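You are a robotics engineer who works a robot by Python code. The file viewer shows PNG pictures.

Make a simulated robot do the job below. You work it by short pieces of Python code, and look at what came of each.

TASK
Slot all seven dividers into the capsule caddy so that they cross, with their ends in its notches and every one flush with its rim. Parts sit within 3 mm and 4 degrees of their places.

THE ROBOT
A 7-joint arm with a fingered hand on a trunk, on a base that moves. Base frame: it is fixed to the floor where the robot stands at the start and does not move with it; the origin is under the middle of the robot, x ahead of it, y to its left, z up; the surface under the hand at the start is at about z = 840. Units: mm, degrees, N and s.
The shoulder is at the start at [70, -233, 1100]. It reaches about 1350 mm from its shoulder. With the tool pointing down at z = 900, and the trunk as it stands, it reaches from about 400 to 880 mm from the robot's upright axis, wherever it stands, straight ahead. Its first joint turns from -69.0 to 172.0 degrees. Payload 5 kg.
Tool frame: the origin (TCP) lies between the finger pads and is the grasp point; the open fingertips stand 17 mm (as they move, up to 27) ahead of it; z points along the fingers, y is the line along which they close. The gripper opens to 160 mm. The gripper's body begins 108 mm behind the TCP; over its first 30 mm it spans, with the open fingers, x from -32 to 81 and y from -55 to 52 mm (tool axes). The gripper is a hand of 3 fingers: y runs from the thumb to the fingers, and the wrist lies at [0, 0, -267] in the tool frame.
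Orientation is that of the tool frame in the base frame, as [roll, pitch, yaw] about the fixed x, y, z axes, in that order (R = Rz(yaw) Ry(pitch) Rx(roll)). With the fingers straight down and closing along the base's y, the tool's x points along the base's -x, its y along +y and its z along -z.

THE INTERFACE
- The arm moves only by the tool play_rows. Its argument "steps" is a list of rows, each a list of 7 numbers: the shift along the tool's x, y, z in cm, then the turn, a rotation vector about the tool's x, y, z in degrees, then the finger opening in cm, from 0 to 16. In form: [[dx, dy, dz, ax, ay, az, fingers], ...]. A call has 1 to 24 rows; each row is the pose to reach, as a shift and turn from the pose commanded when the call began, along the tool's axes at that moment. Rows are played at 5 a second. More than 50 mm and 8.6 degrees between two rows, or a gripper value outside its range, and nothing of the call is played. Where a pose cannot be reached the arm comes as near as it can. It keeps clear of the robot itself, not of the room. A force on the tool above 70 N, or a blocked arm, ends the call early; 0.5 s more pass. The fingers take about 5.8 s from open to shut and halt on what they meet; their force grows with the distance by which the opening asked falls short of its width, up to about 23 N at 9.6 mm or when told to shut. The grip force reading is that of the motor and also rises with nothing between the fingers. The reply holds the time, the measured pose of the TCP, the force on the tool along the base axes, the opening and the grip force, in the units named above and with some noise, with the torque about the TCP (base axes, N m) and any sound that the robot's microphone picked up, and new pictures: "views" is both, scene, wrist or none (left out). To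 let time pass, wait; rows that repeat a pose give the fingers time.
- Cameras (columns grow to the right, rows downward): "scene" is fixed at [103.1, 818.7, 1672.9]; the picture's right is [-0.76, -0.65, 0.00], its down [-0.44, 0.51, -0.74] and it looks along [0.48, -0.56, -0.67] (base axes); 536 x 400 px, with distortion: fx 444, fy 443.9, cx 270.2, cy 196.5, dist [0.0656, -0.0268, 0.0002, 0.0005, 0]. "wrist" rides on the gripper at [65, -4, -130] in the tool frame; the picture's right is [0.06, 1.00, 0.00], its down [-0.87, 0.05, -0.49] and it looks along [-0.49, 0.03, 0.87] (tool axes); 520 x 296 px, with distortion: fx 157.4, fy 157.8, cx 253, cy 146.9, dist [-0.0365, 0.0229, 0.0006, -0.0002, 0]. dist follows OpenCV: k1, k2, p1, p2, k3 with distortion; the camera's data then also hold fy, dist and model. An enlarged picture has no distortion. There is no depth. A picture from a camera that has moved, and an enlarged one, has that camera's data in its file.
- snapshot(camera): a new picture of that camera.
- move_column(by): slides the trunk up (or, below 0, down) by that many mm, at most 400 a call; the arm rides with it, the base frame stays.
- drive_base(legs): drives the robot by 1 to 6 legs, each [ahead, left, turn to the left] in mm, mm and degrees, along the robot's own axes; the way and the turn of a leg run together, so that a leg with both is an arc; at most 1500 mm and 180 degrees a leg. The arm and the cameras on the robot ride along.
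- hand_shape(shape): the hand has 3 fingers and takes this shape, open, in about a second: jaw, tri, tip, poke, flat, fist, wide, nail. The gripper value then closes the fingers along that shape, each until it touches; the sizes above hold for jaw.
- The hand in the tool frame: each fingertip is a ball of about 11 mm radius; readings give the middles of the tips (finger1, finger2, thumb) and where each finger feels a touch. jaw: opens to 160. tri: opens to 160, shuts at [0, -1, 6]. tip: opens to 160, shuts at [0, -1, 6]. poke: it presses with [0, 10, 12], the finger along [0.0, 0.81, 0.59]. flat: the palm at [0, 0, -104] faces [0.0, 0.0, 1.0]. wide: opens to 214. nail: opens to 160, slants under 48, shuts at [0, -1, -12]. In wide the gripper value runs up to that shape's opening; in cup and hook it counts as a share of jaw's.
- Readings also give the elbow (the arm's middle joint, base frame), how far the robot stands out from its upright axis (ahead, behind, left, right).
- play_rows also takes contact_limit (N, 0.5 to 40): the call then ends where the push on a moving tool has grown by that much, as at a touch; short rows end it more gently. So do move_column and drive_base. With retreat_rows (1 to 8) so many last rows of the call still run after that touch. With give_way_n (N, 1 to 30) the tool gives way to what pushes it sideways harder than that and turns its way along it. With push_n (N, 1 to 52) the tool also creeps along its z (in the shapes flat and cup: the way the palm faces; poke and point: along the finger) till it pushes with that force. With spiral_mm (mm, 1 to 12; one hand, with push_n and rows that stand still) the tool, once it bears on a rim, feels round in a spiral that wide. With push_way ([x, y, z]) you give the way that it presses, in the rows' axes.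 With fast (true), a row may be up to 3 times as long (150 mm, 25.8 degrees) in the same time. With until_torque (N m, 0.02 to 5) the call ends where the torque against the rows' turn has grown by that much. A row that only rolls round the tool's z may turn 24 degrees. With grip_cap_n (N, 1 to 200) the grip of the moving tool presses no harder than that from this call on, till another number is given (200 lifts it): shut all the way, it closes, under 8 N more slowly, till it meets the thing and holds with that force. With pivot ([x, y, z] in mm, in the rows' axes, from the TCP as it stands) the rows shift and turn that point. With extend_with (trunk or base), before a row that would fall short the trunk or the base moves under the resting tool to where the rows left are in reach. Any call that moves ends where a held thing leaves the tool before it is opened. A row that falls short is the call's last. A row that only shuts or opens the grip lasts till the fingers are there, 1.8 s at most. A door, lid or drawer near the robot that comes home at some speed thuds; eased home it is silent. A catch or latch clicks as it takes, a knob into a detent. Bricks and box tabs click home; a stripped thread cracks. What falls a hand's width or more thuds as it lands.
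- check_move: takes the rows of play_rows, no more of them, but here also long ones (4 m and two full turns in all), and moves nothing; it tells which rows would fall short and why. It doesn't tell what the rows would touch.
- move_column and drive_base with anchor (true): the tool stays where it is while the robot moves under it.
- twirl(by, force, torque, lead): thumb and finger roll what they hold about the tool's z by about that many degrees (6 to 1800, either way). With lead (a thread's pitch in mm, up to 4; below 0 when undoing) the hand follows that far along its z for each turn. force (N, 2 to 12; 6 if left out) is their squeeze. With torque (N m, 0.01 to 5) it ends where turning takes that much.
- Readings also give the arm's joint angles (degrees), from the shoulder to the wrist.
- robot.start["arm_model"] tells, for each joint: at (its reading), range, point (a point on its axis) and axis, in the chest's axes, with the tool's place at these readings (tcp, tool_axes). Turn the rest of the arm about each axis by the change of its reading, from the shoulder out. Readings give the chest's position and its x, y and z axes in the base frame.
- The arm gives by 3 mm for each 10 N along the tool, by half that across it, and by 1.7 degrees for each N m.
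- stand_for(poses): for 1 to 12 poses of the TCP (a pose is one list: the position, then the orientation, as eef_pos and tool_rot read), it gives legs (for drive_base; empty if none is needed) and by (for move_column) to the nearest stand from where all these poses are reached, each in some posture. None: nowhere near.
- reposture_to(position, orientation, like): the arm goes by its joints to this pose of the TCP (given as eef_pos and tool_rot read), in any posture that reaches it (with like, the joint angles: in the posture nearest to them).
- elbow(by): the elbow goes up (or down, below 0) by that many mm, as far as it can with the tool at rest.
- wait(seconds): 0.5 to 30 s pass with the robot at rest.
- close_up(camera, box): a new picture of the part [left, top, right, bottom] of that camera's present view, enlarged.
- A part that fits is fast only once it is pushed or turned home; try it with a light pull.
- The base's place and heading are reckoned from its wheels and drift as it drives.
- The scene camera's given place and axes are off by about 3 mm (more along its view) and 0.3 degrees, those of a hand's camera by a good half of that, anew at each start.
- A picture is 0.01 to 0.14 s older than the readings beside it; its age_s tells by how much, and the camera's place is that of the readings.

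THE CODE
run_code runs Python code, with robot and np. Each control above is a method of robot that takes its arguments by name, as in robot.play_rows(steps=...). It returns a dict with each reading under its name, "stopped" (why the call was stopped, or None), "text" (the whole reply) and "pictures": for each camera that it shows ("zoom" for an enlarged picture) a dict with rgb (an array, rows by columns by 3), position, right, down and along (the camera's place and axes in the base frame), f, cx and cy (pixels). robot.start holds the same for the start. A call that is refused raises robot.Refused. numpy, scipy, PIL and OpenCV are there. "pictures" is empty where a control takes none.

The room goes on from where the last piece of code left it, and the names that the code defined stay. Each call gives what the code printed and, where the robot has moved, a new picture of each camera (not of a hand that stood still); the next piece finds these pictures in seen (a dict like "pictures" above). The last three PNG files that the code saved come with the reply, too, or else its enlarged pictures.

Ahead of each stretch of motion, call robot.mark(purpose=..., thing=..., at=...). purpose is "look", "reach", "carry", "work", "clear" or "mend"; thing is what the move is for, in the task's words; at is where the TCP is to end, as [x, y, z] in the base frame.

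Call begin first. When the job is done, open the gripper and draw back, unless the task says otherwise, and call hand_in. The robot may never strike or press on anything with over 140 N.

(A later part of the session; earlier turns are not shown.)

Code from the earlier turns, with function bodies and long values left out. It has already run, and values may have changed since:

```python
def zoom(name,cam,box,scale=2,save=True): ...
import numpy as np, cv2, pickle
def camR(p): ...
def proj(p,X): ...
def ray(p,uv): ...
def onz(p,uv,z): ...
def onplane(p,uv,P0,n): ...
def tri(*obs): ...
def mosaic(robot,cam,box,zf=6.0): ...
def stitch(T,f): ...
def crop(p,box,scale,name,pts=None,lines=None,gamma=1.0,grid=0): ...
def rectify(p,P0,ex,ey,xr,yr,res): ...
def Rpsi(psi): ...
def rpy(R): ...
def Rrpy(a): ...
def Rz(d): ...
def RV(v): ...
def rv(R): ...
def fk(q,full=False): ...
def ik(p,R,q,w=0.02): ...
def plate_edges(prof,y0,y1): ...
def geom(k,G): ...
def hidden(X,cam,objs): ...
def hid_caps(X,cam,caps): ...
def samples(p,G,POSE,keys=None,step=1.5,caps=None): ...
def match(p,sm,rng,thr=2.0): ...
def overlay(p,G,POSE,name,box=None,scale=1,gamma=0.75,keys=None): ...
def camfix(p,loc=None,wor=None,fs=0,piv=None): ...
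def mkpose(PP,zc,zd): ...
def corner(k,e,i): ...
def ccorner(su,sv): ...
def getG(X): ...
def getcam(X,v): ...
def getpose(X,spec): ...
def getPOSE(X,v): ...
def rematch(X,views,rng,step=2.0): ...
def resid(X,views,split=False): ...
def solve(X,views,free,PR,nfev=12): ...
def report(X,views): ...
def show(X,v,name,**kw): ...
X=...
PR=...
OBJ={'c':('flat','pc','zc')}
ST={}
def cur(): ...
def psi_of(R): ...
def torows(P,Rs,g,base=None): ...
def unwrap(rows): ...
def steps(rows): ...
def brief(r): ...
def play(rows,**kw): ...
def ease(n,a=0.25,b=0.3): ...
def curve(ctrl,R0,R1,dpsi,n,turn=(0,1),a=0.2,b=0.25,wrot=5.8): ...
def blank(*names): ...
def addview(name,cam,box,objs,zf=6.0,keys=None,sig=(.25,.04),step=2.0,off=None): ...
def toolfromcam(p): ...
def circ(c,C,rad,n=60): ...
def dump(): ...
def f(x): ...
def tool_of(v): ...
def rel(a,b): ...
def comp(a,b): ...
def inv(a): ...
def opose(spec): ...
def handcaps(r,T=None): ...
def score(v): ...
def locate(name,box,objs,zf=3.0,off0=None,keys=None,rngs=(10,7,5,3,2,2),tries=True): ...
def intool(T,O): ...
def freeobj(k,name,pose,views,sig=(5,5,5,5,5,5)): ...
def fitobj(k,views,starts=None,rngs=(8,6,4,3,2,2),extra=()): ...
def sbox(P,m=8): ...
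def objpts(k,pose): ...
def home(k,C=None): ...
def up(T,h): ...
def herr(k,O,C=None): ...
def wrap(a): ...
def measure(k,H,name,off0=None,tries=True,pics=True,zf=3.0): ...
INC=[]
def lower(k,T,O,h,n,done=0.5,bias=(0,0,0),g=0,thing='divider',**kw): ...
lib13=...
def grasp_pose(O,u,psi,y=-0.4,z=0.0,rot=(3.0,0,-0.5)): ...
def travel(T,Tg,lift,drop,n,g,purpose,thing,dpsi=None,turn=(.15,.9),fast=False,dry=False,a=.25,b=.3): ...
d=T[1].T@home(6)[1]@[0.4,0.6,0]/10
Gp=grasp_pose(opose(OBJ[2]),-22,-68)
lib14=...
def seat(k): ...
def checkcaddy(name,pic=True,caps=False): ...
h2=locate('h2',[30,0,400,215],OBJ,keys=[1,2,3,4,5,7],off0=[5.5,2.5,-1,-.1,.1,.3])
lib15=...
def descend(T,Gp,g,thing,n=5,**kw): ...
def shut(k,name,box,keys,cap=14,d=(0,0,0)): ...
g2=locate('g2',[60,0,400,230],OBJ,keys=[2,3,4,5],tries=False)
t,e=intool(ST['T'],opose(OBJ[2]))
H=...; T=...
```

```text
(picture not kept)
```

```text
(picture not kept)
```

```python
Tg=up(comp(home(2),inv(H)),54.7+14)
travel(T,Tg,(55,115),35,24,0,'carry','second long divider',turn=(.17,.93),fast=True,dry=True,a=.2,b=.22)
r=travel(T,Tg,(55,115),35,24,0,'carry','second long divider',turn=(.17,.93),fast=True,a=.2,b=.22)
T,O=measure(2,H,'2h',off0=[3,5,0,0,0,.3])
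```

```text
dpsi 180.9 steps [33.88 10.69]
every row is in reach
[[ 675.64  171.58  907.92  -68.35]
 [ 675.64  171.58  925.76  -68.35]
 [ 675.64  171.58  953.36  -68.35]
 [ 675.64  171.59  987.24  -67.25]
 [ 682.8   193.03 1003.46  -57.74]
 [ 690.49  216.08 1008.15  -47.48]
 [ 697.36  236.7  1010.43  -36.98]
 [ 703.69  255.68 1011.69  -26.4 ]
 [ 709.65  273.55 1012.38  -15.76]
 [ 715.37  290.68 1012.71   -5.1 ]
 [ 720.92  307.34 1012.78    5.58]
 [ 726.39  323.72 1012.66   16.27]
 [ 731.82  340.01 1012.38   26.96]
 [ 737.28  356.37 1011.96   37.65]
 [ 742.82  372.99 1011.37   48.33]
 [ 748.52  390.06 1010.56   59.  ]
 [ 754.45  407.83 1009.45   69.64]
 [ 760.73  426.67 1007.92   80.23]
 [ 767.55  447.12 1005.71   90.74]
 [ 774.99  469.42 1002.36  100.76]
 [ 782.61  492.27  997.22  109.19]
 [ 789.59  513.21  988.94  112.51]
 [ 793.32  524.38  978.02  112.51]
 [ 793.7   525.52  972.59  112.51]]
dpsi 180.9 steps [33.88 10.69]
every row is in reach
t 38.0 pos [790.3, 518.9, 973.9] rot [177.7, 0.3, -68.4] F [-0.1, 0.7, -1.0] M [0.03, 0.02, -0.05] w 1.7 gf 13.9 stop None
   tips [[14.7, 10.3, 6.4], [-15.1, 11.4, 6.0], [-0.2, -12.0, 5.0]] q [126.2, -4.4, -132.3, 67.5, -63.4, 51.5, -42.8] {'touch': [[15.4, 2.4, 5.7], [-14.3, 2.6, 6.0], [0.2, -2.2, 5.2]], "joints allow a turn about the tool's z of": [220.0, -140.0]}
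w2h c:451/0.22 6:136/0.46
  tool [792.23 524.53 973.57] [177.78   0.34 -67.89] off [0.78 4.11 0.01 0.06 0.02 0.31] minus reading [ 1.93  5.63 -0.33]
w2h c:444/0.23 6:136/0.47 2:231/0.33
s2h c:508/0.21 6:254/0.18 2:265/0.12
  obj 2 moved (own axes) [-0.09 -0.08 -0.01] [ 0.92 -0.14 -0.69] sd [0.12 0.06 0.13 0.06 0.13 0.02]
  in tool [22.27 -0.42 -0.64] [3.5  0.29 0.09]
  vs home: along,across,up [ 0.25 -1.98 69.6 ] roll,pitch,yaw [ 1.27  0.02 -1.1 ]
at 38 s; pictures: scene, wrist, o1.png, o2.png, o3.png
```

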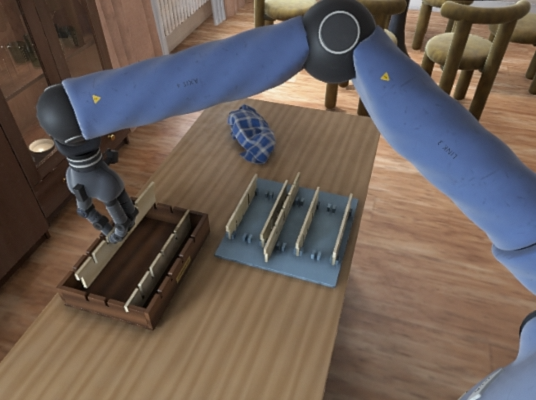

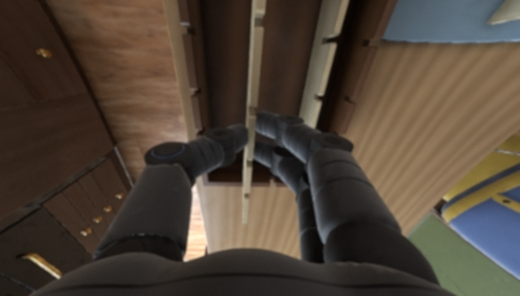

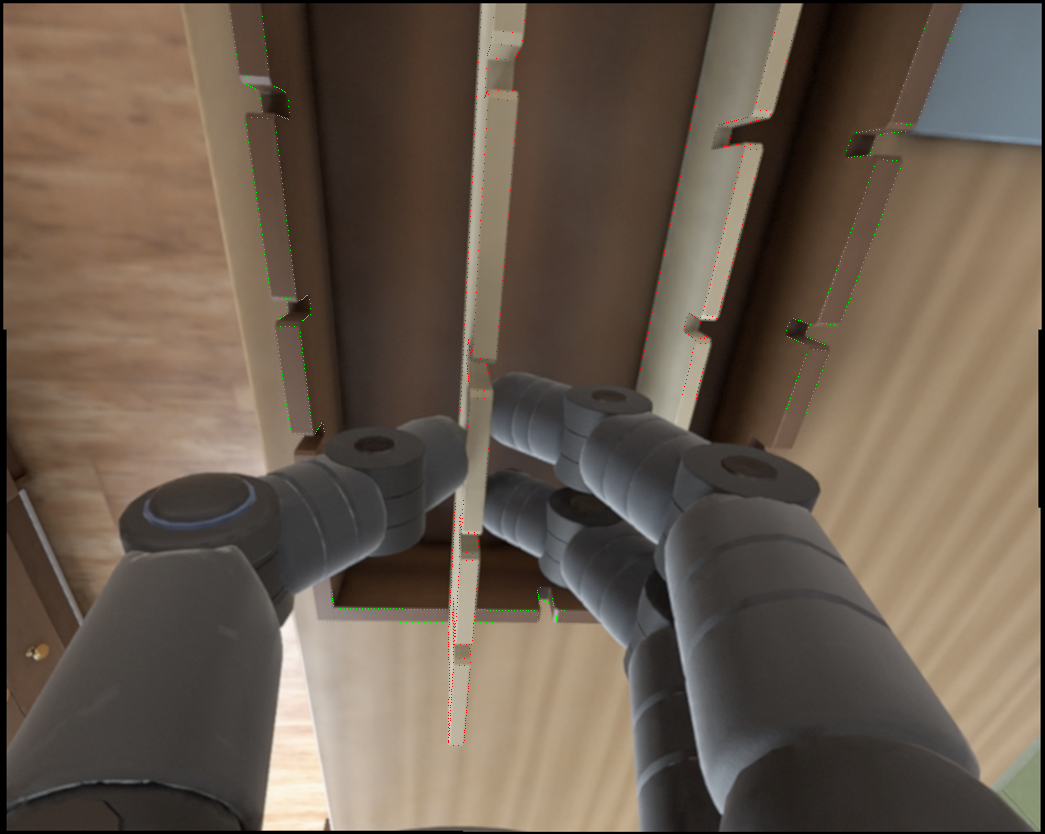

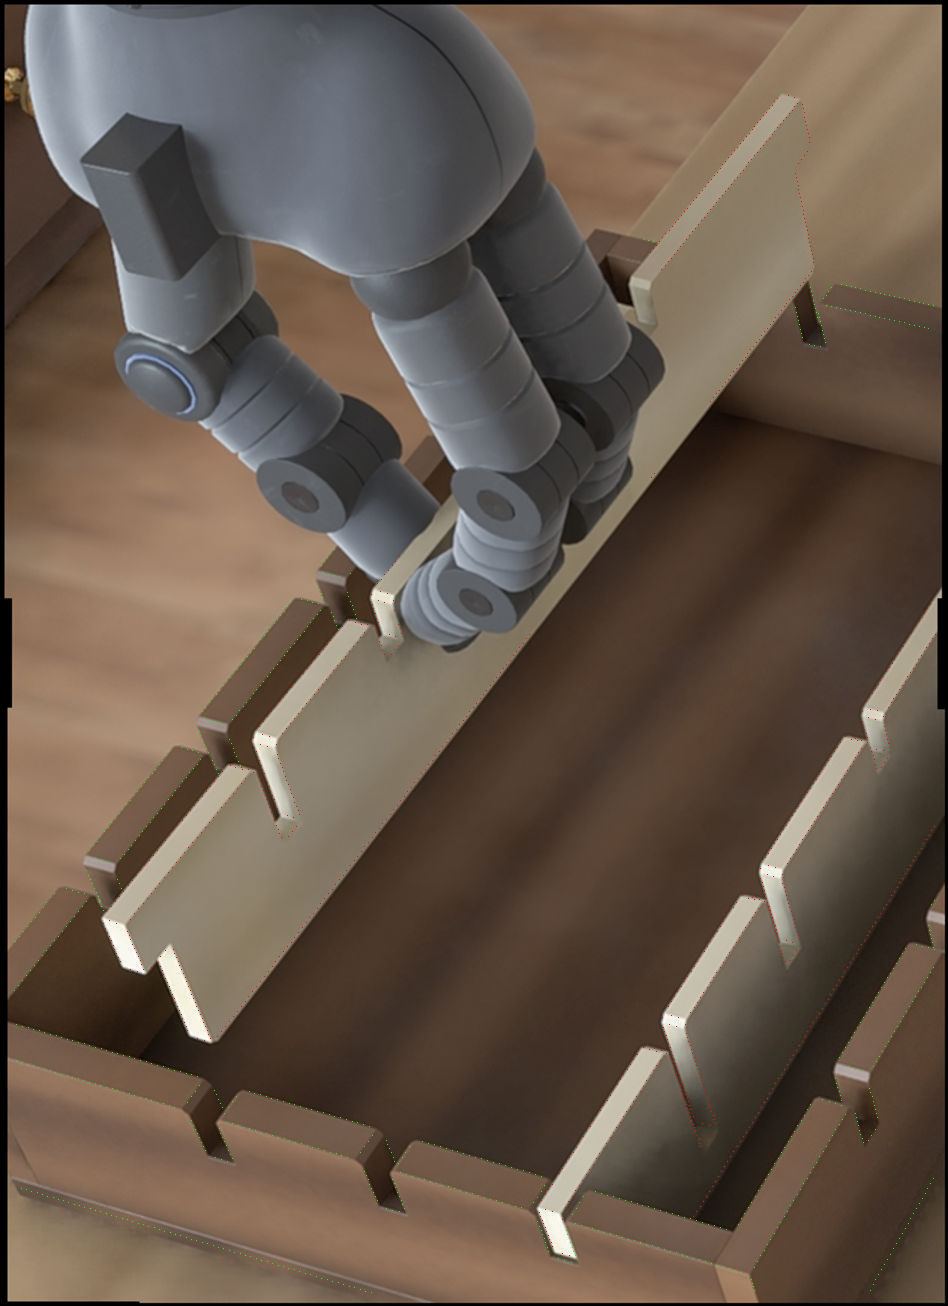

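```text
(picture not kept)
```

```python
th='second long divider'
r,H=lower(2,T,O,41,6,done=0.35,thing=th,contact_limit=4)
T,O=measure(2,H,'2i',tries=False,pics=False); t,e=herr(2,O)
if abs(t[0])>0.6 and not r['stopped']:
    r,H=lower(2,T,O,38.3,1,done=0.3,thing=th,contact_limit=4)
    T,O=measure(2,H,'2j',tries=False,pics=False); t,e=herr(2,O)
if abs(t[0])<=0.6 and not r['stopped']:
    r,H=lower(2,T,O,20,4,done=0.4,thing=th,contact_limit=5)
    T,O=measure(2,H,'2k',tries=False,pics=False)
show(X,ST['s'],'o1.png',scale=1.3); blank('o2.png','o3.png')
```

```text
t 39.7 pos [791.9, 519.6, 945.6] rot [176.3, 0.0, -67.1] F [-1.1, 2.1, 0.0] M [0.0, 0.01, -0.04] w 1.7 gf 14.0 stop None
   tips [[14.7, 10.3, 6.4], [-15.1, 11.4, 6.0], [-0.2, -12.0, 5.0]] q [123.0, -4.8, -130.8, 65.6, -67.1, 49.7, -46.6] {'touch': [[14.5, 2.0, 5.4], [-14.7, 2.8, 6.3], [0.1, -3.3, 5.2]], "joints allow a turn about the tool's z of": [230.0, -140.0]}
w2i c:422/0.22 6:133/0.55
  tool [792.96 525.14 944.83] [176.2    0.08 -66.73] off [0.6  3.66 0.16 0.03 0.03 0.31] minus reading [ 1.06  5.54 -0.77]
w2i c:417/0.22 6:133/0.52 2:223/0.40
s2i c:508/0.23 6:255/0.27 2:261/0.11
  obj 2 moved (own axes) [-0.04 -0.08  0.24] [ 0.04 -0.64 -0.07] sd [0.09 0.06 0.11 0.07 0.14 0.02]
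  in tool [22.23 -0.36 -0.87] [3.52 0.93 0.19]
  vs home: along,across,up [-0.02 -0.7  41.21] roll,pitch,yaw [-0.26 -0.86 -0.  ]
  vs home: along,across,up [-0.02 -0.7  41.21] roll,pitch,yaw [-0.26 -0.86 -0.  ]
t 41.0 pos [790.7, 520.7, 923.7] rot [176.5, 0.6, -66.6] F [0.2, -1.3, 0.1] M [0.02, -0.02, 0.01] w 1.7 gf 13.5 stop None
   tips [[14.7, 10.3, 6.4], [-15.1, 11.4, 6.0], [-0.2, -12.0, 5.0]] q [121.6, -3.8, -129.9, 66.9, -65.8, 47.6, -45.7] {'touch': [[15.0, 2.6, 5.6], [-14.7, 2.5, 6.0], [0.7, -3.2, 5.0]], "joints allow a turn about the tool's z of": [220.0, -140.0]}
w2k c:350/0.41 6:113/0.56
  tool [793.15 525.61 923.19] [176.18   1.03 -66.14] off [ 1.44  4.03 -2.08  0.11  0.35  0.51] minus reading [ 2.45  4.91 -0.51]
w2k c:352/0.37 6:113/0.66 2:234/0.39
s2k c:507/0.19 6:196/1.66 2:241/0.11
  obj 2 moved (own axes) [ 0.33 -0.1  -0.23] [ 0.22  0.27 -0.07] sd [0.08 0.06 0.11 0.07 0.15 0.02]
  in tool [22.53 -0.34 -0.61] [3.69 0.66 0.21]
  vs home: along,across,up [-0.04 -0.18 18.96] roll,pitch,yaw [-0.08  0.36  0.52]
at 41 s; pictures: scene, wrist, o1.png, o2.png, o3.png
```

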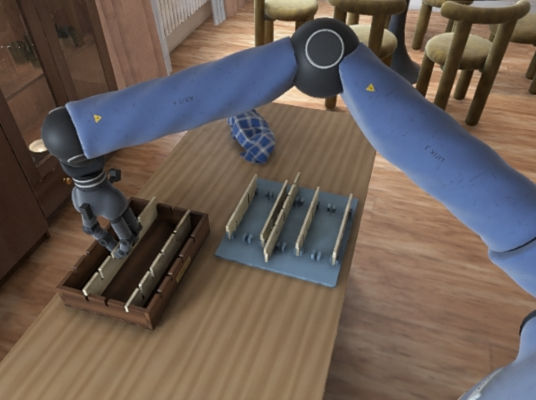

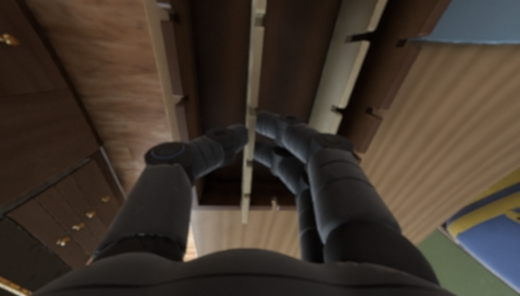

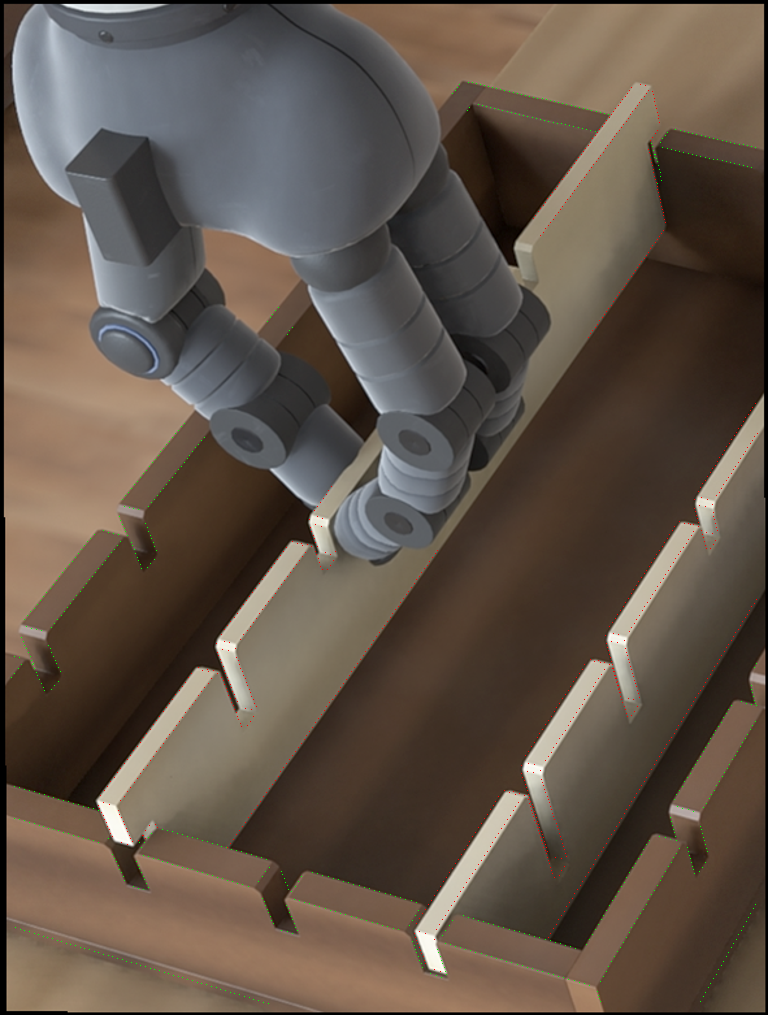

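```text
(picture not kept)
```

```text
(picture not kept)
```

```python
lib16=r'''
def refit(k):
    w,s=ST['w'],ST['s']; old=X['pc'].copy(); fr=['pc',w['off'],w['objs'][k][1]]+['in%d'%a for a in INC if a!=k]
    for rng in (4,3,2,2): rematch(X,[w,s],rng); solve(X,[w,s],fr,PR,5)
    report(X,[w,s]); print('  caddy moved',X['pc']-old)
    for a in INC:
        if a!=k: print(a,end=''); herr(a,opose(OBJ[a]))
    T=tool_of(w); O=opose(w['objs'][k]); ST['T']=T; print('  in tool',*intool(T,O)); print('held',end=''); herr(k,O); return T,O
'''
open('lib16.py','w').write(lib16); exec(lib16)
T,O=refit(2)
```

```text
w2k c:365/0.23 6:113/0.36 2:229/0.31
s2k c:506/0.15 6:255/0.11 2:243/0.09
  caddy moved [-0.04  0.07  0.01]
6  vs home: along,across,up [ 0.49 -0.37  0.04] roll,pitch,yaw [-0.05 -0.01 -0.  ]
  in tool [22.38 -0.33 -0.74] [3.83 0.45 0.17]
held  vs home: along,across,up [-0.29 -0.71 19.73] roll,pitch,yaw [0.38 0.31 0.48]
at 41 s; pictures: none, as the robot has not moved
```

```python
import io,contextlib
def meas(k,H,name,**kw):
    b=io.StringIO()
    with contextlib.redirect_stdout(b): measure(k,H,name,**{'tries':False,'pics':False,**kw})
    return refit(k)
def pic(sc=1.3,w=False):
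    show(X,ST['s'],'o1.png',scale=sc)
    if w: show(X,ST['w'],'o2.png'); blank('o3.png')
    else: blank('o2.png','o3.png')
r,H=lower(2,T,O,0.3,6,done=0.1,thing=th,contact_limit=6)
T,O=meas(2,H,'2l'); pic()
```

```text
t 42.5 pos [792.4, 521.2, 904.8] rot [176.0, 0.7, -67.4] F [-1.9, -0.9, -1.2] M [-0.01, 0.01, 0.04] w 1.6 gf 13.4 stop None
   tips [[14.7, 10.3, 6.4], [-15.1, 11.4, 6.0], [-0.1, -12.7, 3.7]] q [120.2, -4.1, -130.1, 66.3, -65.7, 47.0, -45.0] {'touch': [[15.0, 3.0, 5.7], [-15.6, 3.2, 6.0], [-0.2, -2.6, 5.4]], "joints allow a turn about the tool's z of": [220.0, -140.0]}
w2l c:320/0.27 6:106/0.38 2:227/0.29
s2l c:512/0.17 6:253/0.10 2:231/0.08
  caddy moved [ 0.01 -0.01 -0.  ]
6  vs home: along,across,up [ 0.51 -0.37  0.02] roll,pitch,yaw [-0.09 -0.01 -0.01]
  in tool [22.32 -0.27 -0.81] [ 4.11  0.41 -0.12]
held  vs home: along,across,up [0.01 0.51 0.88] roll,pitch,yaw [ 0.12  0.33 -0.03]
at 42 s; pictures: scene, wrist, o1.png, o2.png, o3.png
```

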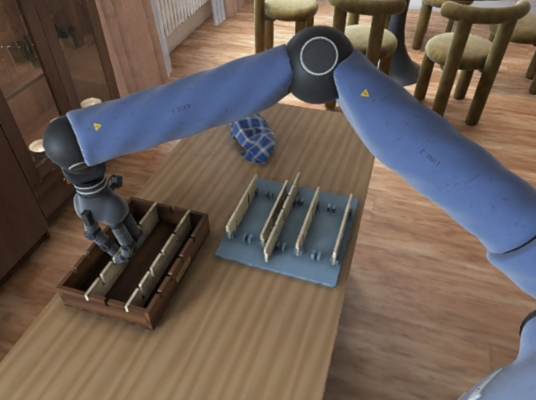

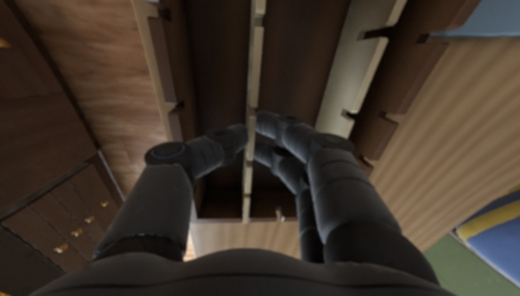

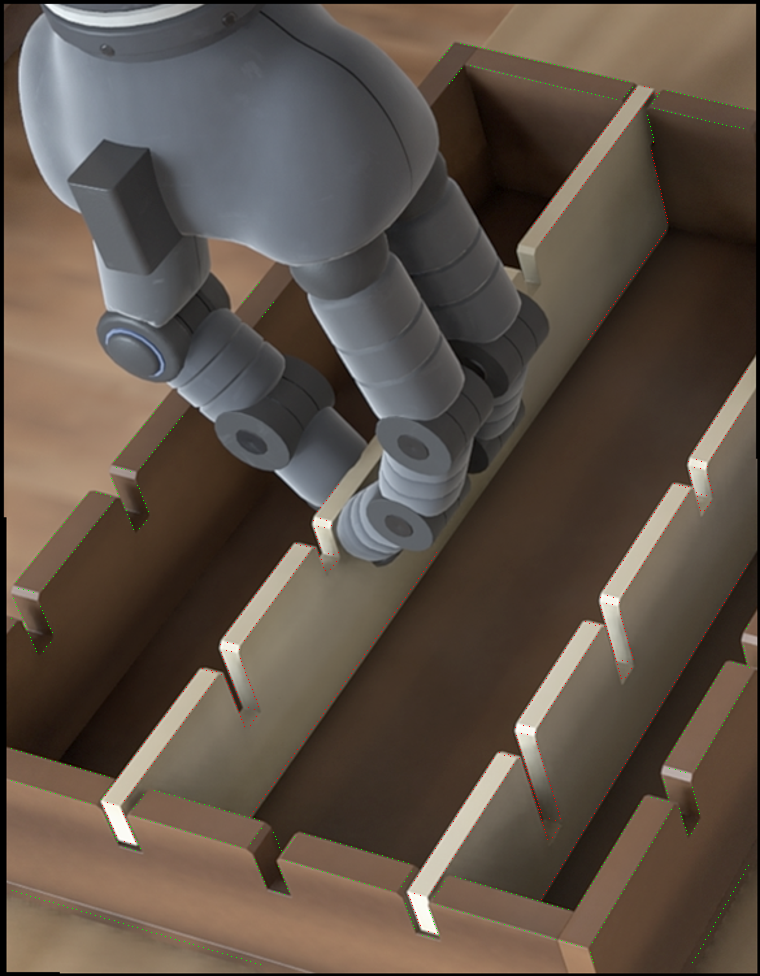

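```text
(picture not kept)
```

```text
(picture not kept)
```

```python
d=T[1].T@home(2)[1]@[0.0,-0.5,0]/10
robot.mark(purpose='clear',thing=th,at=list(map(float,cur()[0])))
r=play([[0,0,0,0,0,0,1.35]])
th='third long divider'
Gp=grasp_pose(opose(OBJ[4]),124,112,z=-1.0,rot=(3.3,0,-0.3))
Tg=up(Gp,33); Tg=(Tg[0]-[3,-1,0],Tg[1])
r=travel(T,Tg,(22,60),30,14,13.5,'reach',th)
seat(2); s=checkcaddy('k2')
h4=locate('h4',[90,0,440,215],OBJ,keys=[1,3,4,5,7],off0=[3.5,2.5,-1,0,0,.3])
print('grasp target in tool',rel(ST['T'],Gp)[0],rv(rel(ST['T'],Gp)[1]))
show(X,h4,'o1.png',scale=1); blank('o3.png')
```

```text
t 43.6 pos [792.6, 521.3, 907.0] rot [176.1, 0.7, -67.4] F [0.2, -0.3, -1.6] M [0.02, 0.02, -0.02] w 12.2 gf 0.0 stop None
   tips [[15.3, 17.3, 6.2], [-14.9, 17.7, 7.4], [0.1, -17.7, 4.6]] q [120.2, -4.1, -130.1, 66.3, -65.7, 47.0, -45.0] {'mean force': [-0.72, 0.03, -0.06], "joints allow a turn about the tool's z of": [220.0, -140.0]}
dpsi -0.9 steps [35.07  0.2 ]
every row is in reach
t 46.8 pos [552.2, 282.4, 936.4] rot [176.8, 0.1, -68.4] F [-0.3, 0.9, 0.0] M [0.0, 0.03, -0.01] w 12.8 gf 0.1 stop None
   tips [[15.3, 17.3, 6.2], [-15.5, 18.2, 7.5], [0.1, -17.7, 4.6]] q [134.3, 29.3, -124.6, 117.2, -65.5, 31.6, -30.2] {"joints allow a turn about the tool's z of": [200.0, -140.0]}
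k2 c:1145/0.15 6:395/0.10 2:370/0.12
  caddy moved [ 0.03 -0.06 -0.01]
6  vs home: along,across,up [ 0.55 -0.32 -0.  ] roll,pitch,yaw [0.2  0.01 0.02]
2  vs home: along,across,up [0.25 0.49 0.01] roll,pitch,yaw [ 0.17 -0.06 -0.03]
h4 1:136/0.19 3:142/0.14 4:132/0.29 5:178/0.29 7:145/0.50
  tool [555.99 284.85 934.99] [176.87   0.05 -68.01] off [ 4.04  0.83 -0.8  -0.01 -0.22  0.38] minus reading [ 3.79  2.45 -1.41]
grasp target in tool [ 0.55 -2.76 33.55] [-0.17  0.07 -0.09]
at 47 s; pictures: scene, wrist, o2.png, o1.png, o3.png
```

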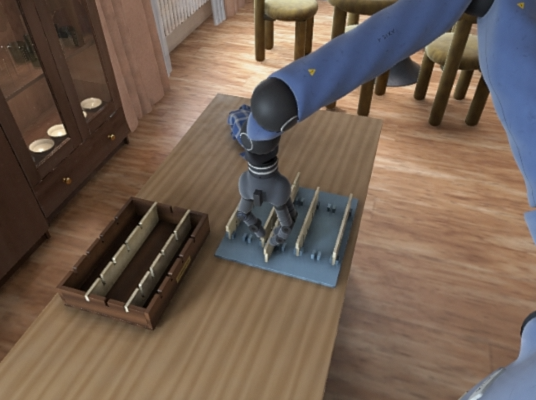

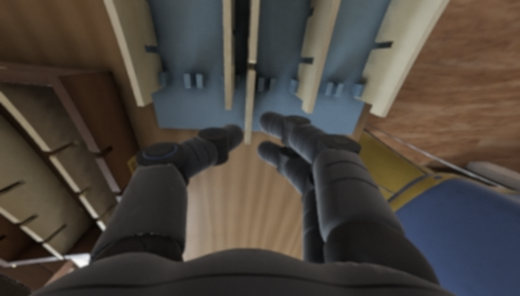

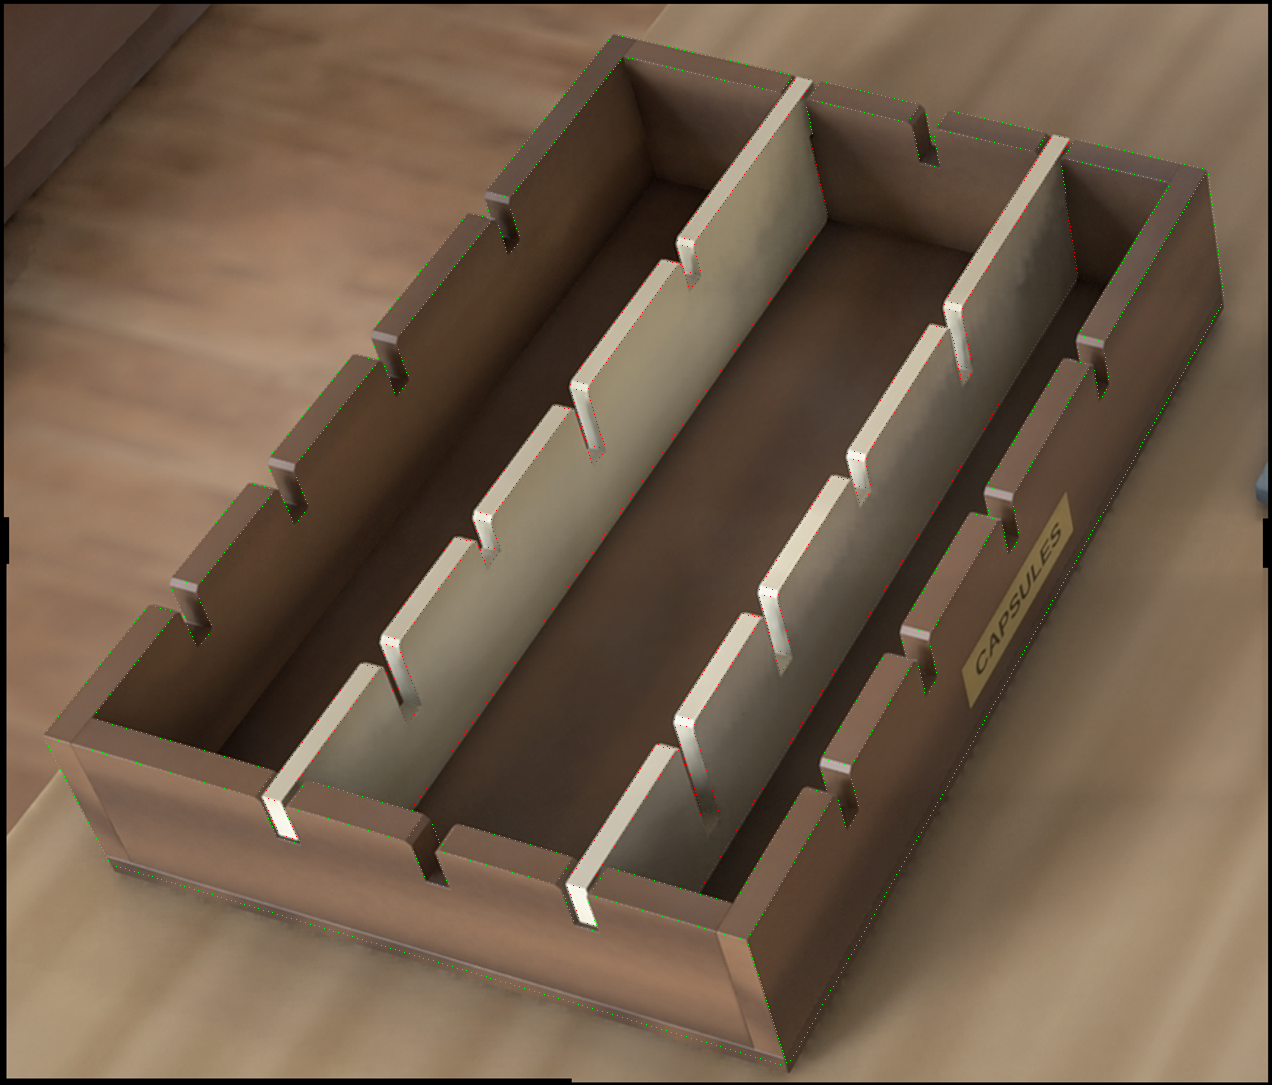

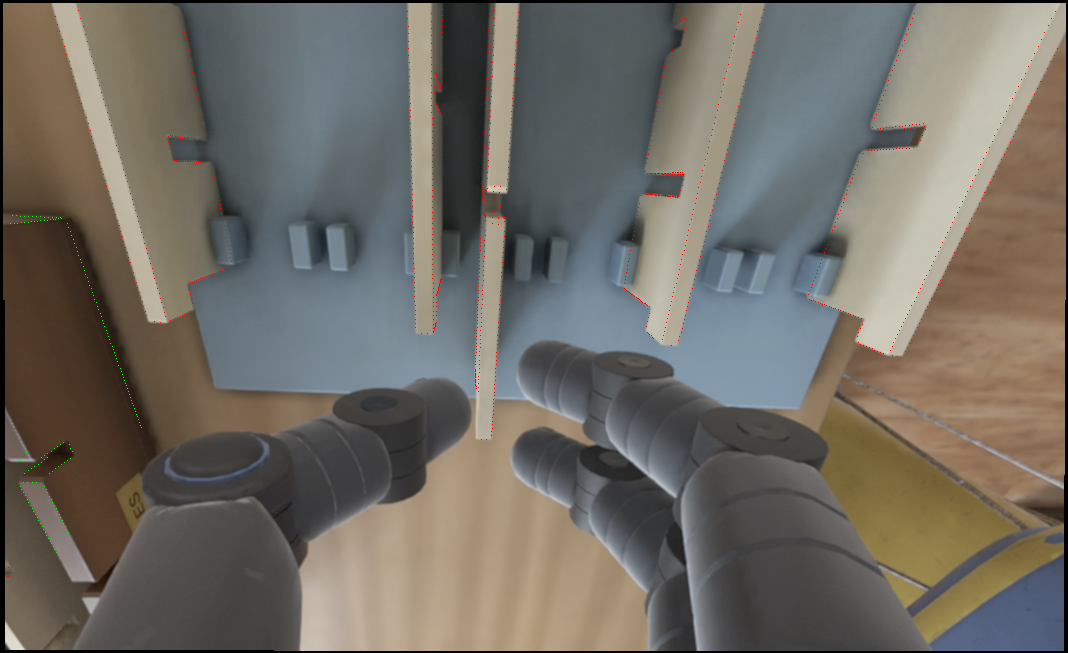

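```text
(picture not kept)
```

```python
T=ST['T']; A=grasp_pose(opose(OBJ[4]),123.5,112,z=-2.0,rot=(3.3,0,-0.3)); B=grasp_pose(opose(OBJ[4]),111,112,z=-2.0,rot=(3.3,0,-0.3))
P,Rs=curve([T[0],A[0]+[0,0,27],A[0]+[0,0,14],A[0]+[0,0,0],B[0]],T[1],B[1],0,9,turn=(0,.3),a=.25,b=.4)
robot.mark(purpose='reach',thing=th,at=list(map(float,B[0]-T[0]+cur()[0])))
r=play(torows(P,Rs,13.5,base=T),contact_limit=4)
g4=locate('g4',[90,0,440,230],OBJ,keys=[1,4,5,7],tries=False); t,e=intool(ST['T'],opose(OBJ[4])); print(t,e)
sg=addview('sg4','scene',sbox(np.vstack([objpts(4,opose(OBJ[4])),objpts(3,opose(OBJ[3]))])),OBJ); sg['caps']=handcaps(ST['r'],ST['T'])
sp=freeobj(3,'f3a',opose(OBJ[3]),[g4,sg],sig=(10,3,1,3,1,2)); fitobj(3,[g4,sg],starts=[[a,0,0,0,0,0] for a in (4,6,8,10)])
show(X,g4,'o1.png'); show(X,sg,'o2.png',scale=1.4); blank('o3.png')
```

```text
t 49.1 pos [555.9, 269.7, 900.0] rot [176.7, 0.2, -68.2] F [0.0, 0.5, 0.5] M [-0.03, -0.06, -0.01] w 12.8 gf 0.1 stop None
   tips [[15.3, 17.3, 6.2], [-15.5, 18.2, 7.5], [0.1, -17.7, 4.6]] q [131.5, 30.3, -125.8, 117.4, -64.8, 28.2, -31.1] {"joints allow a turn about the tool's z of": [200.0, -140.0]}
g4 1:106/0.23 4:168/0.27 5:133/0.17 7:115/0.61
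  tool [562.14 271.39 898.83] [176.78   0.11 -68.  ] off [ 4.56  3.38 -1.49 -0.08 -0.16  0.32] minus reading [ 6.24  1.69 -1.17]
[109.73  -1.33  -3.78] [ 3.22  0.13 -0.38]
g4 1:106/0.24 4:168/0.26 5:133/0.16 7:115/0.60 3:135/0.14
sg4 3:97/0.15 4:224/0.09 5:297/0.13 7:129/0.16
  obj 3 moved (own axes) [ 9.15  0.2  -0.05] [ 0.06  0.14 -0.  ] sd [0.12 0.17 0.28 0.21 0.12 0.06]
at 49 s; pictures: scene, wrist, o1.png, o2.png, o3.png
```

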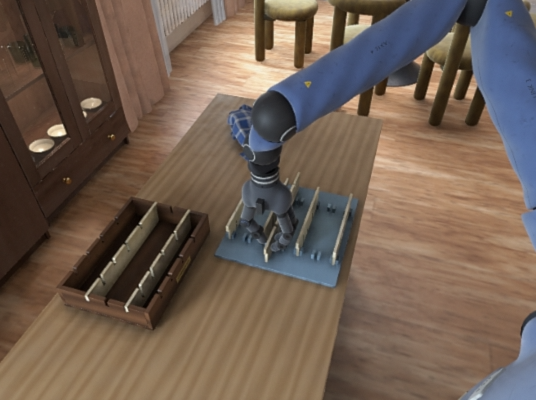

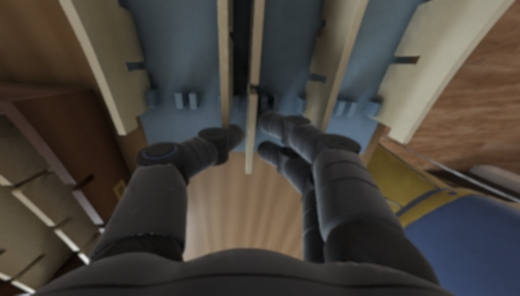

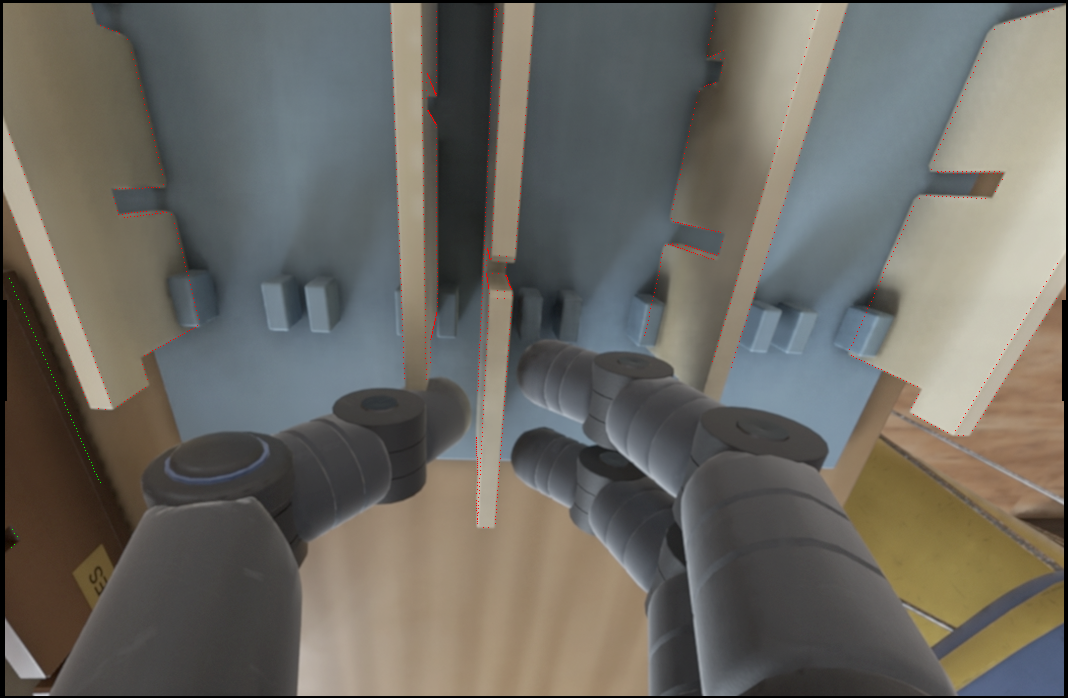

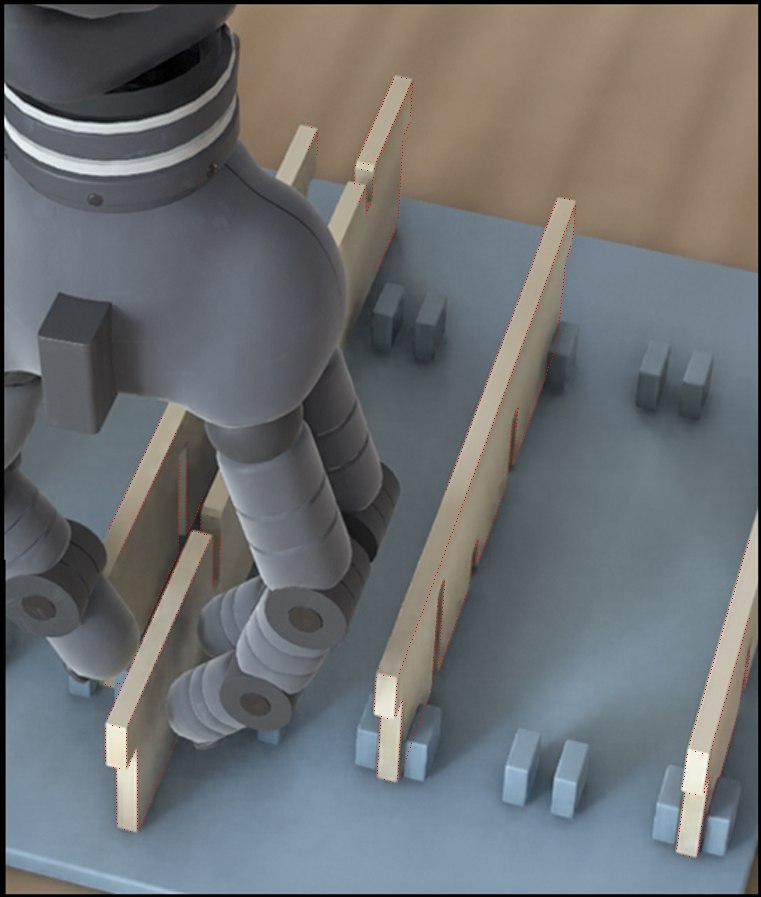

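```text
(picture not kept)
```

```python
OBJ[3]=sp
T,O=shut(4,'4',[90,0,440,230],[1,3,5,7],cap=23,d=(-0.7,-0.7,-1.2)); H=rel(T,O); print(ST['r'].get('touch'))
show(X,ST['w'],'o1.png'); blank('o2.png','o3.png')
```

```text
t 49.9 pos [558.2, 270.6, 901.3] rot [176.8, 0.1, -68.4] F [0.5, 0.1, -0.2] M [-0.03, -0.01, -0.04] w 1.0 gf 23.0 stop None
   tips [[15.7, 10.3, 6.7], [-15.0, 10.4, 7.2], [0.4, -13.7, 5.3]] q [131.5, 30.2, -125.8, 117.3, -64.9, 28.3, -31.0] {'touch': [[14.9, 2.4, 7.9], [-15.3, 0.9, 5.9], [0.2, -4.0, 4.8]], "joints allow a turn about the tool's z of": [200.0, -140.0]}
c4 1:112/0.26 3:136/0.15 5:129/0.13 7:116/0.64
  tool [562.65 272.48 900.57] [176.8    0.01 -68.03] off [ 4.9   1.53 -0.6  -0.13 -0.21  0.36] minus reading [ 4.45  1.88 -0.73]
c4 1:112/0.25 3:136/0.16 5:129/0.12 7:116/0.71 4:146/0.19
sc4 3:89/0.15 5:328/0.24 7:180/0.44 4:206/0.09
  obj 4 moved (own axes) [-0.04 -0.88  0.4 ] [-0.01 -0.05 -0.53] sd [0.06 0.11 0.14 0.09 0.12 0.02]
  in tool [110.58  -1.46  -2.27] [ 3.2  -0.03  0.13]
[[14.9, 2.4, 7.9], [-15.3, 0.9, 5.9], [0.2, -4.0, 4.8]]
at 50 s; pictures: scene, wrist, o1.png, o2.png, o3.png
```

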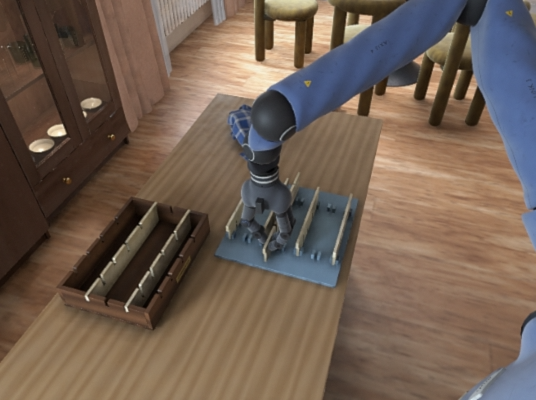

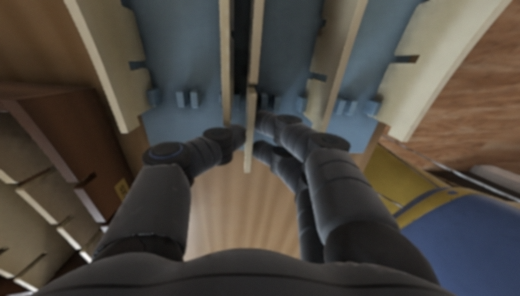

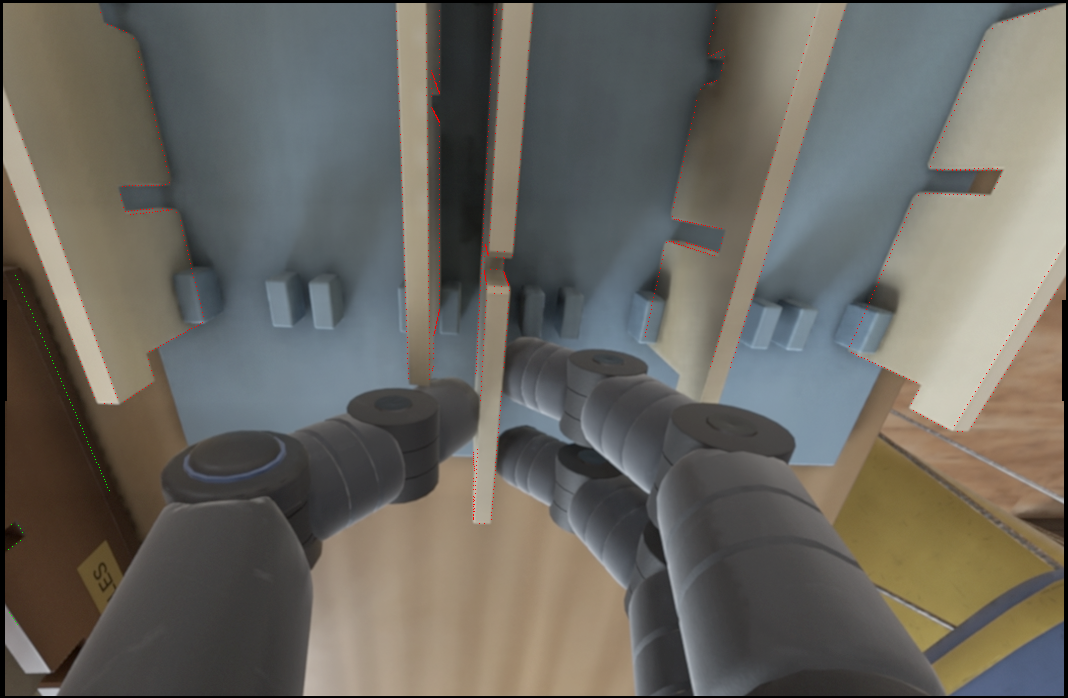

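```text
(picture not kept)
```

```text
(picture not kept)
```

```python
P=[T[0]+[0,0,50*s] for s in ease(6,.5,.3)]
robot.mark(purpose='carry',thing=th,at=list(map(float,cur()[0]+[0,0,50])))
r=play(torows(P,[T[1]]*6,0,base=T))
objs={a:b for a,b in OBJ.items() if a!=4}
w=locate('l4',[90,0,440,230],objs,keys=[1,3,5,7],tries=False); O=comp(ST['T'],H)
s=addview('sl4','scene',sbox(objpts(4,O),14),objs,keys=[5,7]); s['caps']=handcaps(ST['r'],ST['T'])
freeobj(4,'fl4',O,[w,s]); O=fitobj(4,[w,s],starts=[[0,1.92*a,-1.92*b,0,-b,-a] for a in (0,1,2) for b in (0,1,2)],extra=[w['off']]); T=tool_of(w); H=rel(T,O); print(intool(T,O),O[0],rpy(O[1]))
ST['w'],ST['s']=w,s; pic(w=True)
```

```text
t 51.6 pos [557.3, 269.8, 951.7] rot [176.5, 0.0, -67.8] F [0.3, -0.6, 0.2] M [0.08, 0.07, 0.0] w 1.6 gf 23.1 stop None
   tips [[14.4, 9.9, 6.0], [-14.3, 9.7, 6.1], [-0.7, -12.4, 3.6]] q [135.3, 29.8, -124.9, 116.0, -67.1, 33.0, -33.0] {'touch': [[15.2, 3.1, 5.6], [-14.7, 2.1, 4.7], [0.3, -4.3, 4.7]], "joints allow a turn about the tool's z of": [200.0, -140.0]}
l4 1:147/0.15 3:138/0.24 5:176/0.23 7:221/0.52
  tool [562.1  272.64 951.  ] [176.65  -0.11 -67.54] off [ 3.31  1.41 -0.33  0.12 -0.2   0.4 ] minus reading [ 4.8   2.84 -0.7 ]
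l4 1:147/0.14 3:138/0.25 5:176/0.19 7:221/0.52 4:143/0.31
sl4 5:339/0.28 7:49/0.46 4:188/0.15
  obj 4 moved (own axes) [ 0.06  1.45 -0.75] [-0.86 -1.1  -0.22] sd [0.08 0.12 0.18 0.09 0.12 0.03]
(array([110.51,  -0.04,  -1.44]), array([ 4.06, -1.13,  0.33])) [604.46 170.57 952.65] [ -0.71  -1.02 112.12]
at 52 s; pictures: scene, wrist, o1.png, o2.png, o3.png
```

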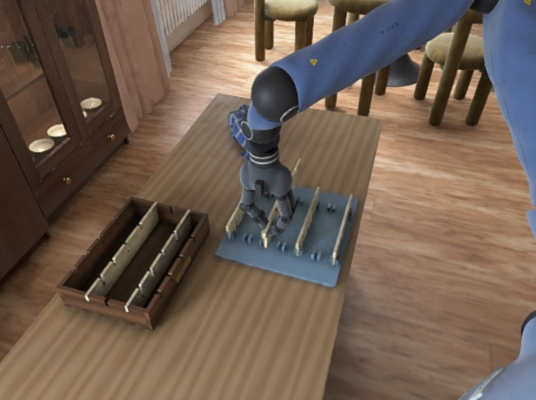

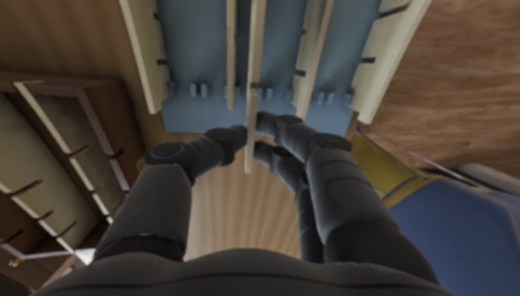

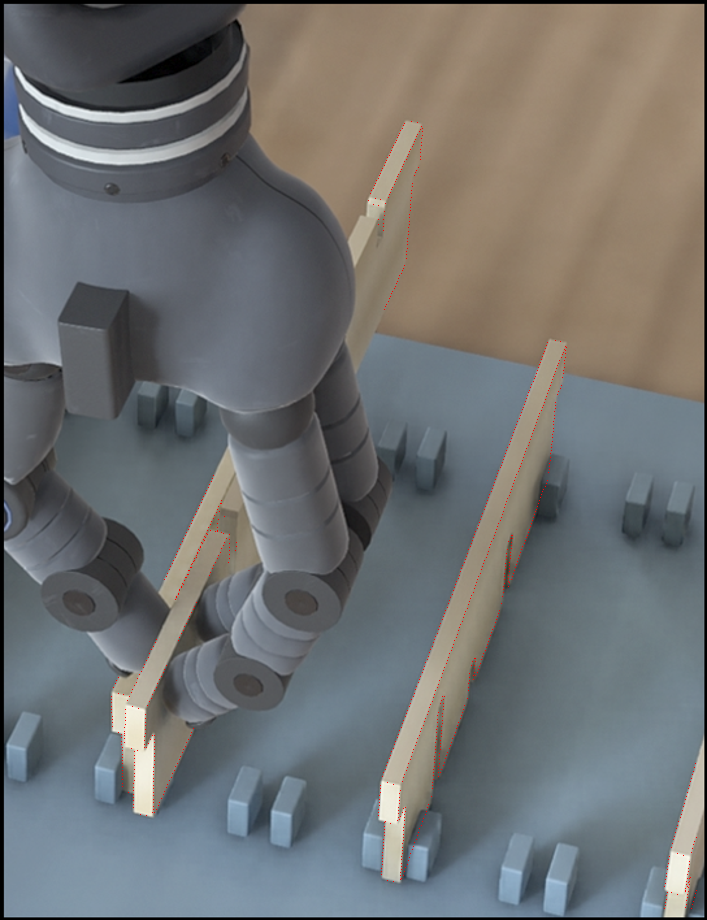

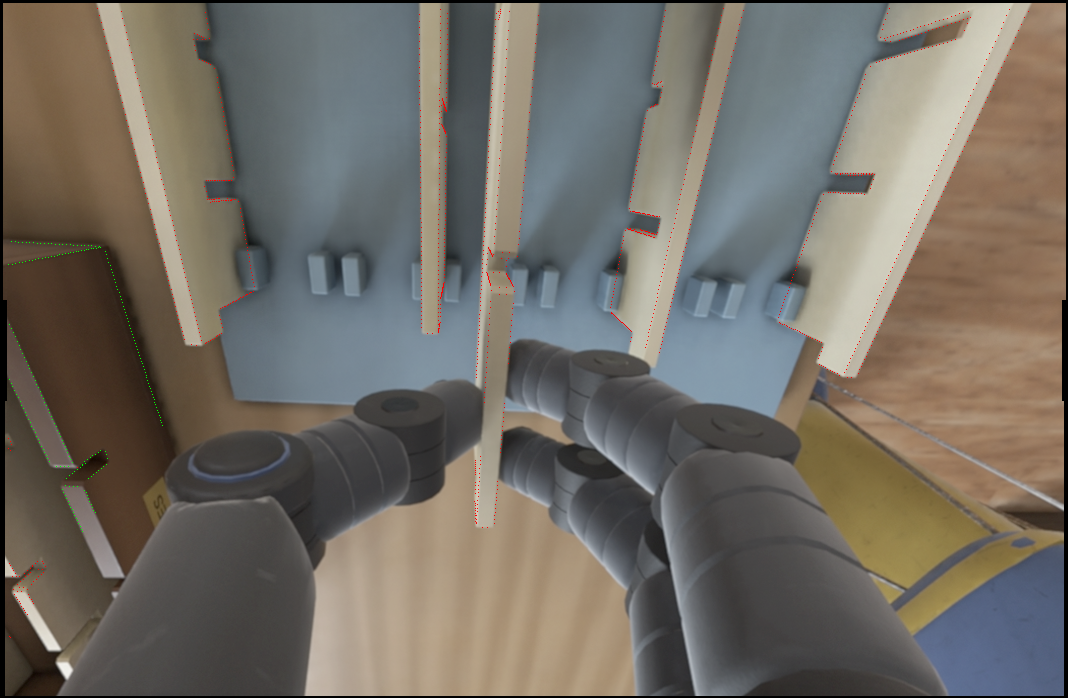

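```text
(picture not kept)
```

```python
Tg=up(comp(home(4),inv(H)),54.7+24)
travel(T,Tg,(25,70),35,24,0,'carry',th,turn=(.1,.93),fast=True,dry=True,a=.2,b=.22)
r=travel(T,Tg,(25,70),35,24,0,'carry',th,turn=(.1,.93),fast=True,a=.2,b=.22)
T,O=measure(4,H,'4h',off0=[4,5,0,0,0.1,.3]); T,O=refit(4); pic(w=True)
```

```text
dpsi -179.0 steps [21.43  9.67]
every row is in reach
[[ 562.1   272.64  956.54  112.47]
 [ 562.1   272.64  972.56  112.47]
 [ 562.1   272.64  994.    109.1 ]
 [ 570.6   276.61 1008.61  100.61]
 [ 585.72  283.66 1013.35   91.12]
 [ 599.55  290.12 1015.56   81.51]
 [ 612.33  296.08 1016.81   71.88]
 [ 624.39  301.71 1017.54   62.22]
 [ 635.95  307.1  1017.95   52.56]
 [ 647.17  312.34 1018.14   42.9 ]
 [ 658.18  317.48 1018.17   33.22]
 [ 669.09  322.57 1018.07   23.55]
 [ 679.99  327.66 1017.86   13.88]
 [ 690.98  332.78 1017.54    4.21]
 [ 702.16  338.   1017.05   -5.46]
 [ 713.66  343.37 1016.34  -15.12]
 [ 725.63  348.96 1015.35  -24.77]
 [ 738.29  354.86 1013.95  -34.41]
 [ 751.97  361.25 1011.89  -44.02]
 [ 766.81  368.17 1008.74  -53.31]
 [ 781.95  375.24 1003.9   -61.41]
 [ 796.08  381.83  995.94  -66.51]
 [ 804.04  385.55  984.51  -66.51]
 [ 804.69  385.85  979.54  -66.51]]
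dpsi -179.0 steps [21.43  9.67]
every row is in reach
t 56.8 pos [800.3, 380.8, 979.5] rot [176.0, -0.9, 112.9] F [0.8, -0.5, 0.1] M [-0.05, -0.01, -0.05] w 1.6 gf 23.2 stop None
   tips [[14.4, 9.9, 6.0], [-14.3, 9.7, 6.1], [-0.7, -12.4, 3.6]] q [123.9, 13.6, -121.5, 78.3, -70.6, 34.4, 129.5] {'touch': [[15.4, 3.1, 5.7], [-15.7, 1.9, 5.6], [-0.3, -3.8, 5.4]], "joints allow a turn about the tool's z of": [40.0, -310.0]}
w4h c:309/0.18 6:154/0.46 2:131/0.23
  tool [804.72 386.92 978.42] [176.05  -0.76 113.33] off [ 4.14  6.49 -1.79 -0.11  0.02  0.32] minus reading [ 4.42  6.12 -1.08]
w4h c:310/0.18 6:154/0.48 2:131/0.22 4:151/0.19
s4h c:709/0.16 6:357/0.13 2:51/0.15 4:388/0.13
  obj 4 moved (own axes) [-0.24  0.17 -0.35] [-0.32 -0.11 -0.03] sd [0.14 0.07 0.17 0.06 0.13 0.03]
  in tool [110.73   0.12  -1.1 ] [ 4.39 -1.23  0.36]
  vs home: along,across,up [-1.23  0.92 76.53] roll,pitch,yaw [-0.43 -0.47 -0.19]
w4h c:310/0.20 6:154/0.37 2:131/0.22 4:151/0.19
s4h c:711/0.14 6:357/0.10 2:50/0.08 4:385/0.14
  caddy moved [-0.02  0.08  0.01]
6  vs home: along,across,up [ 0.46 -0.4   0.11] roll,pitch,yaw [ 0.18 -0.06 -0.  ]
2  vs home: along,across,up [0.23 0.59 0.01] roll,pitch,yaw [-0.05 -0.13 -0.02]
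  in tool [110.68   0.11  -0.93] [ 4.42 -1.27  0.35]
held  vs home: along,across,up [-1.14  0.95 76.47] roll,pitch,yaw [-0.47 -0.46 -0.2 ]
at 57 s; pictures: scene, wrist, o1.png, o2.png, o3.png
```

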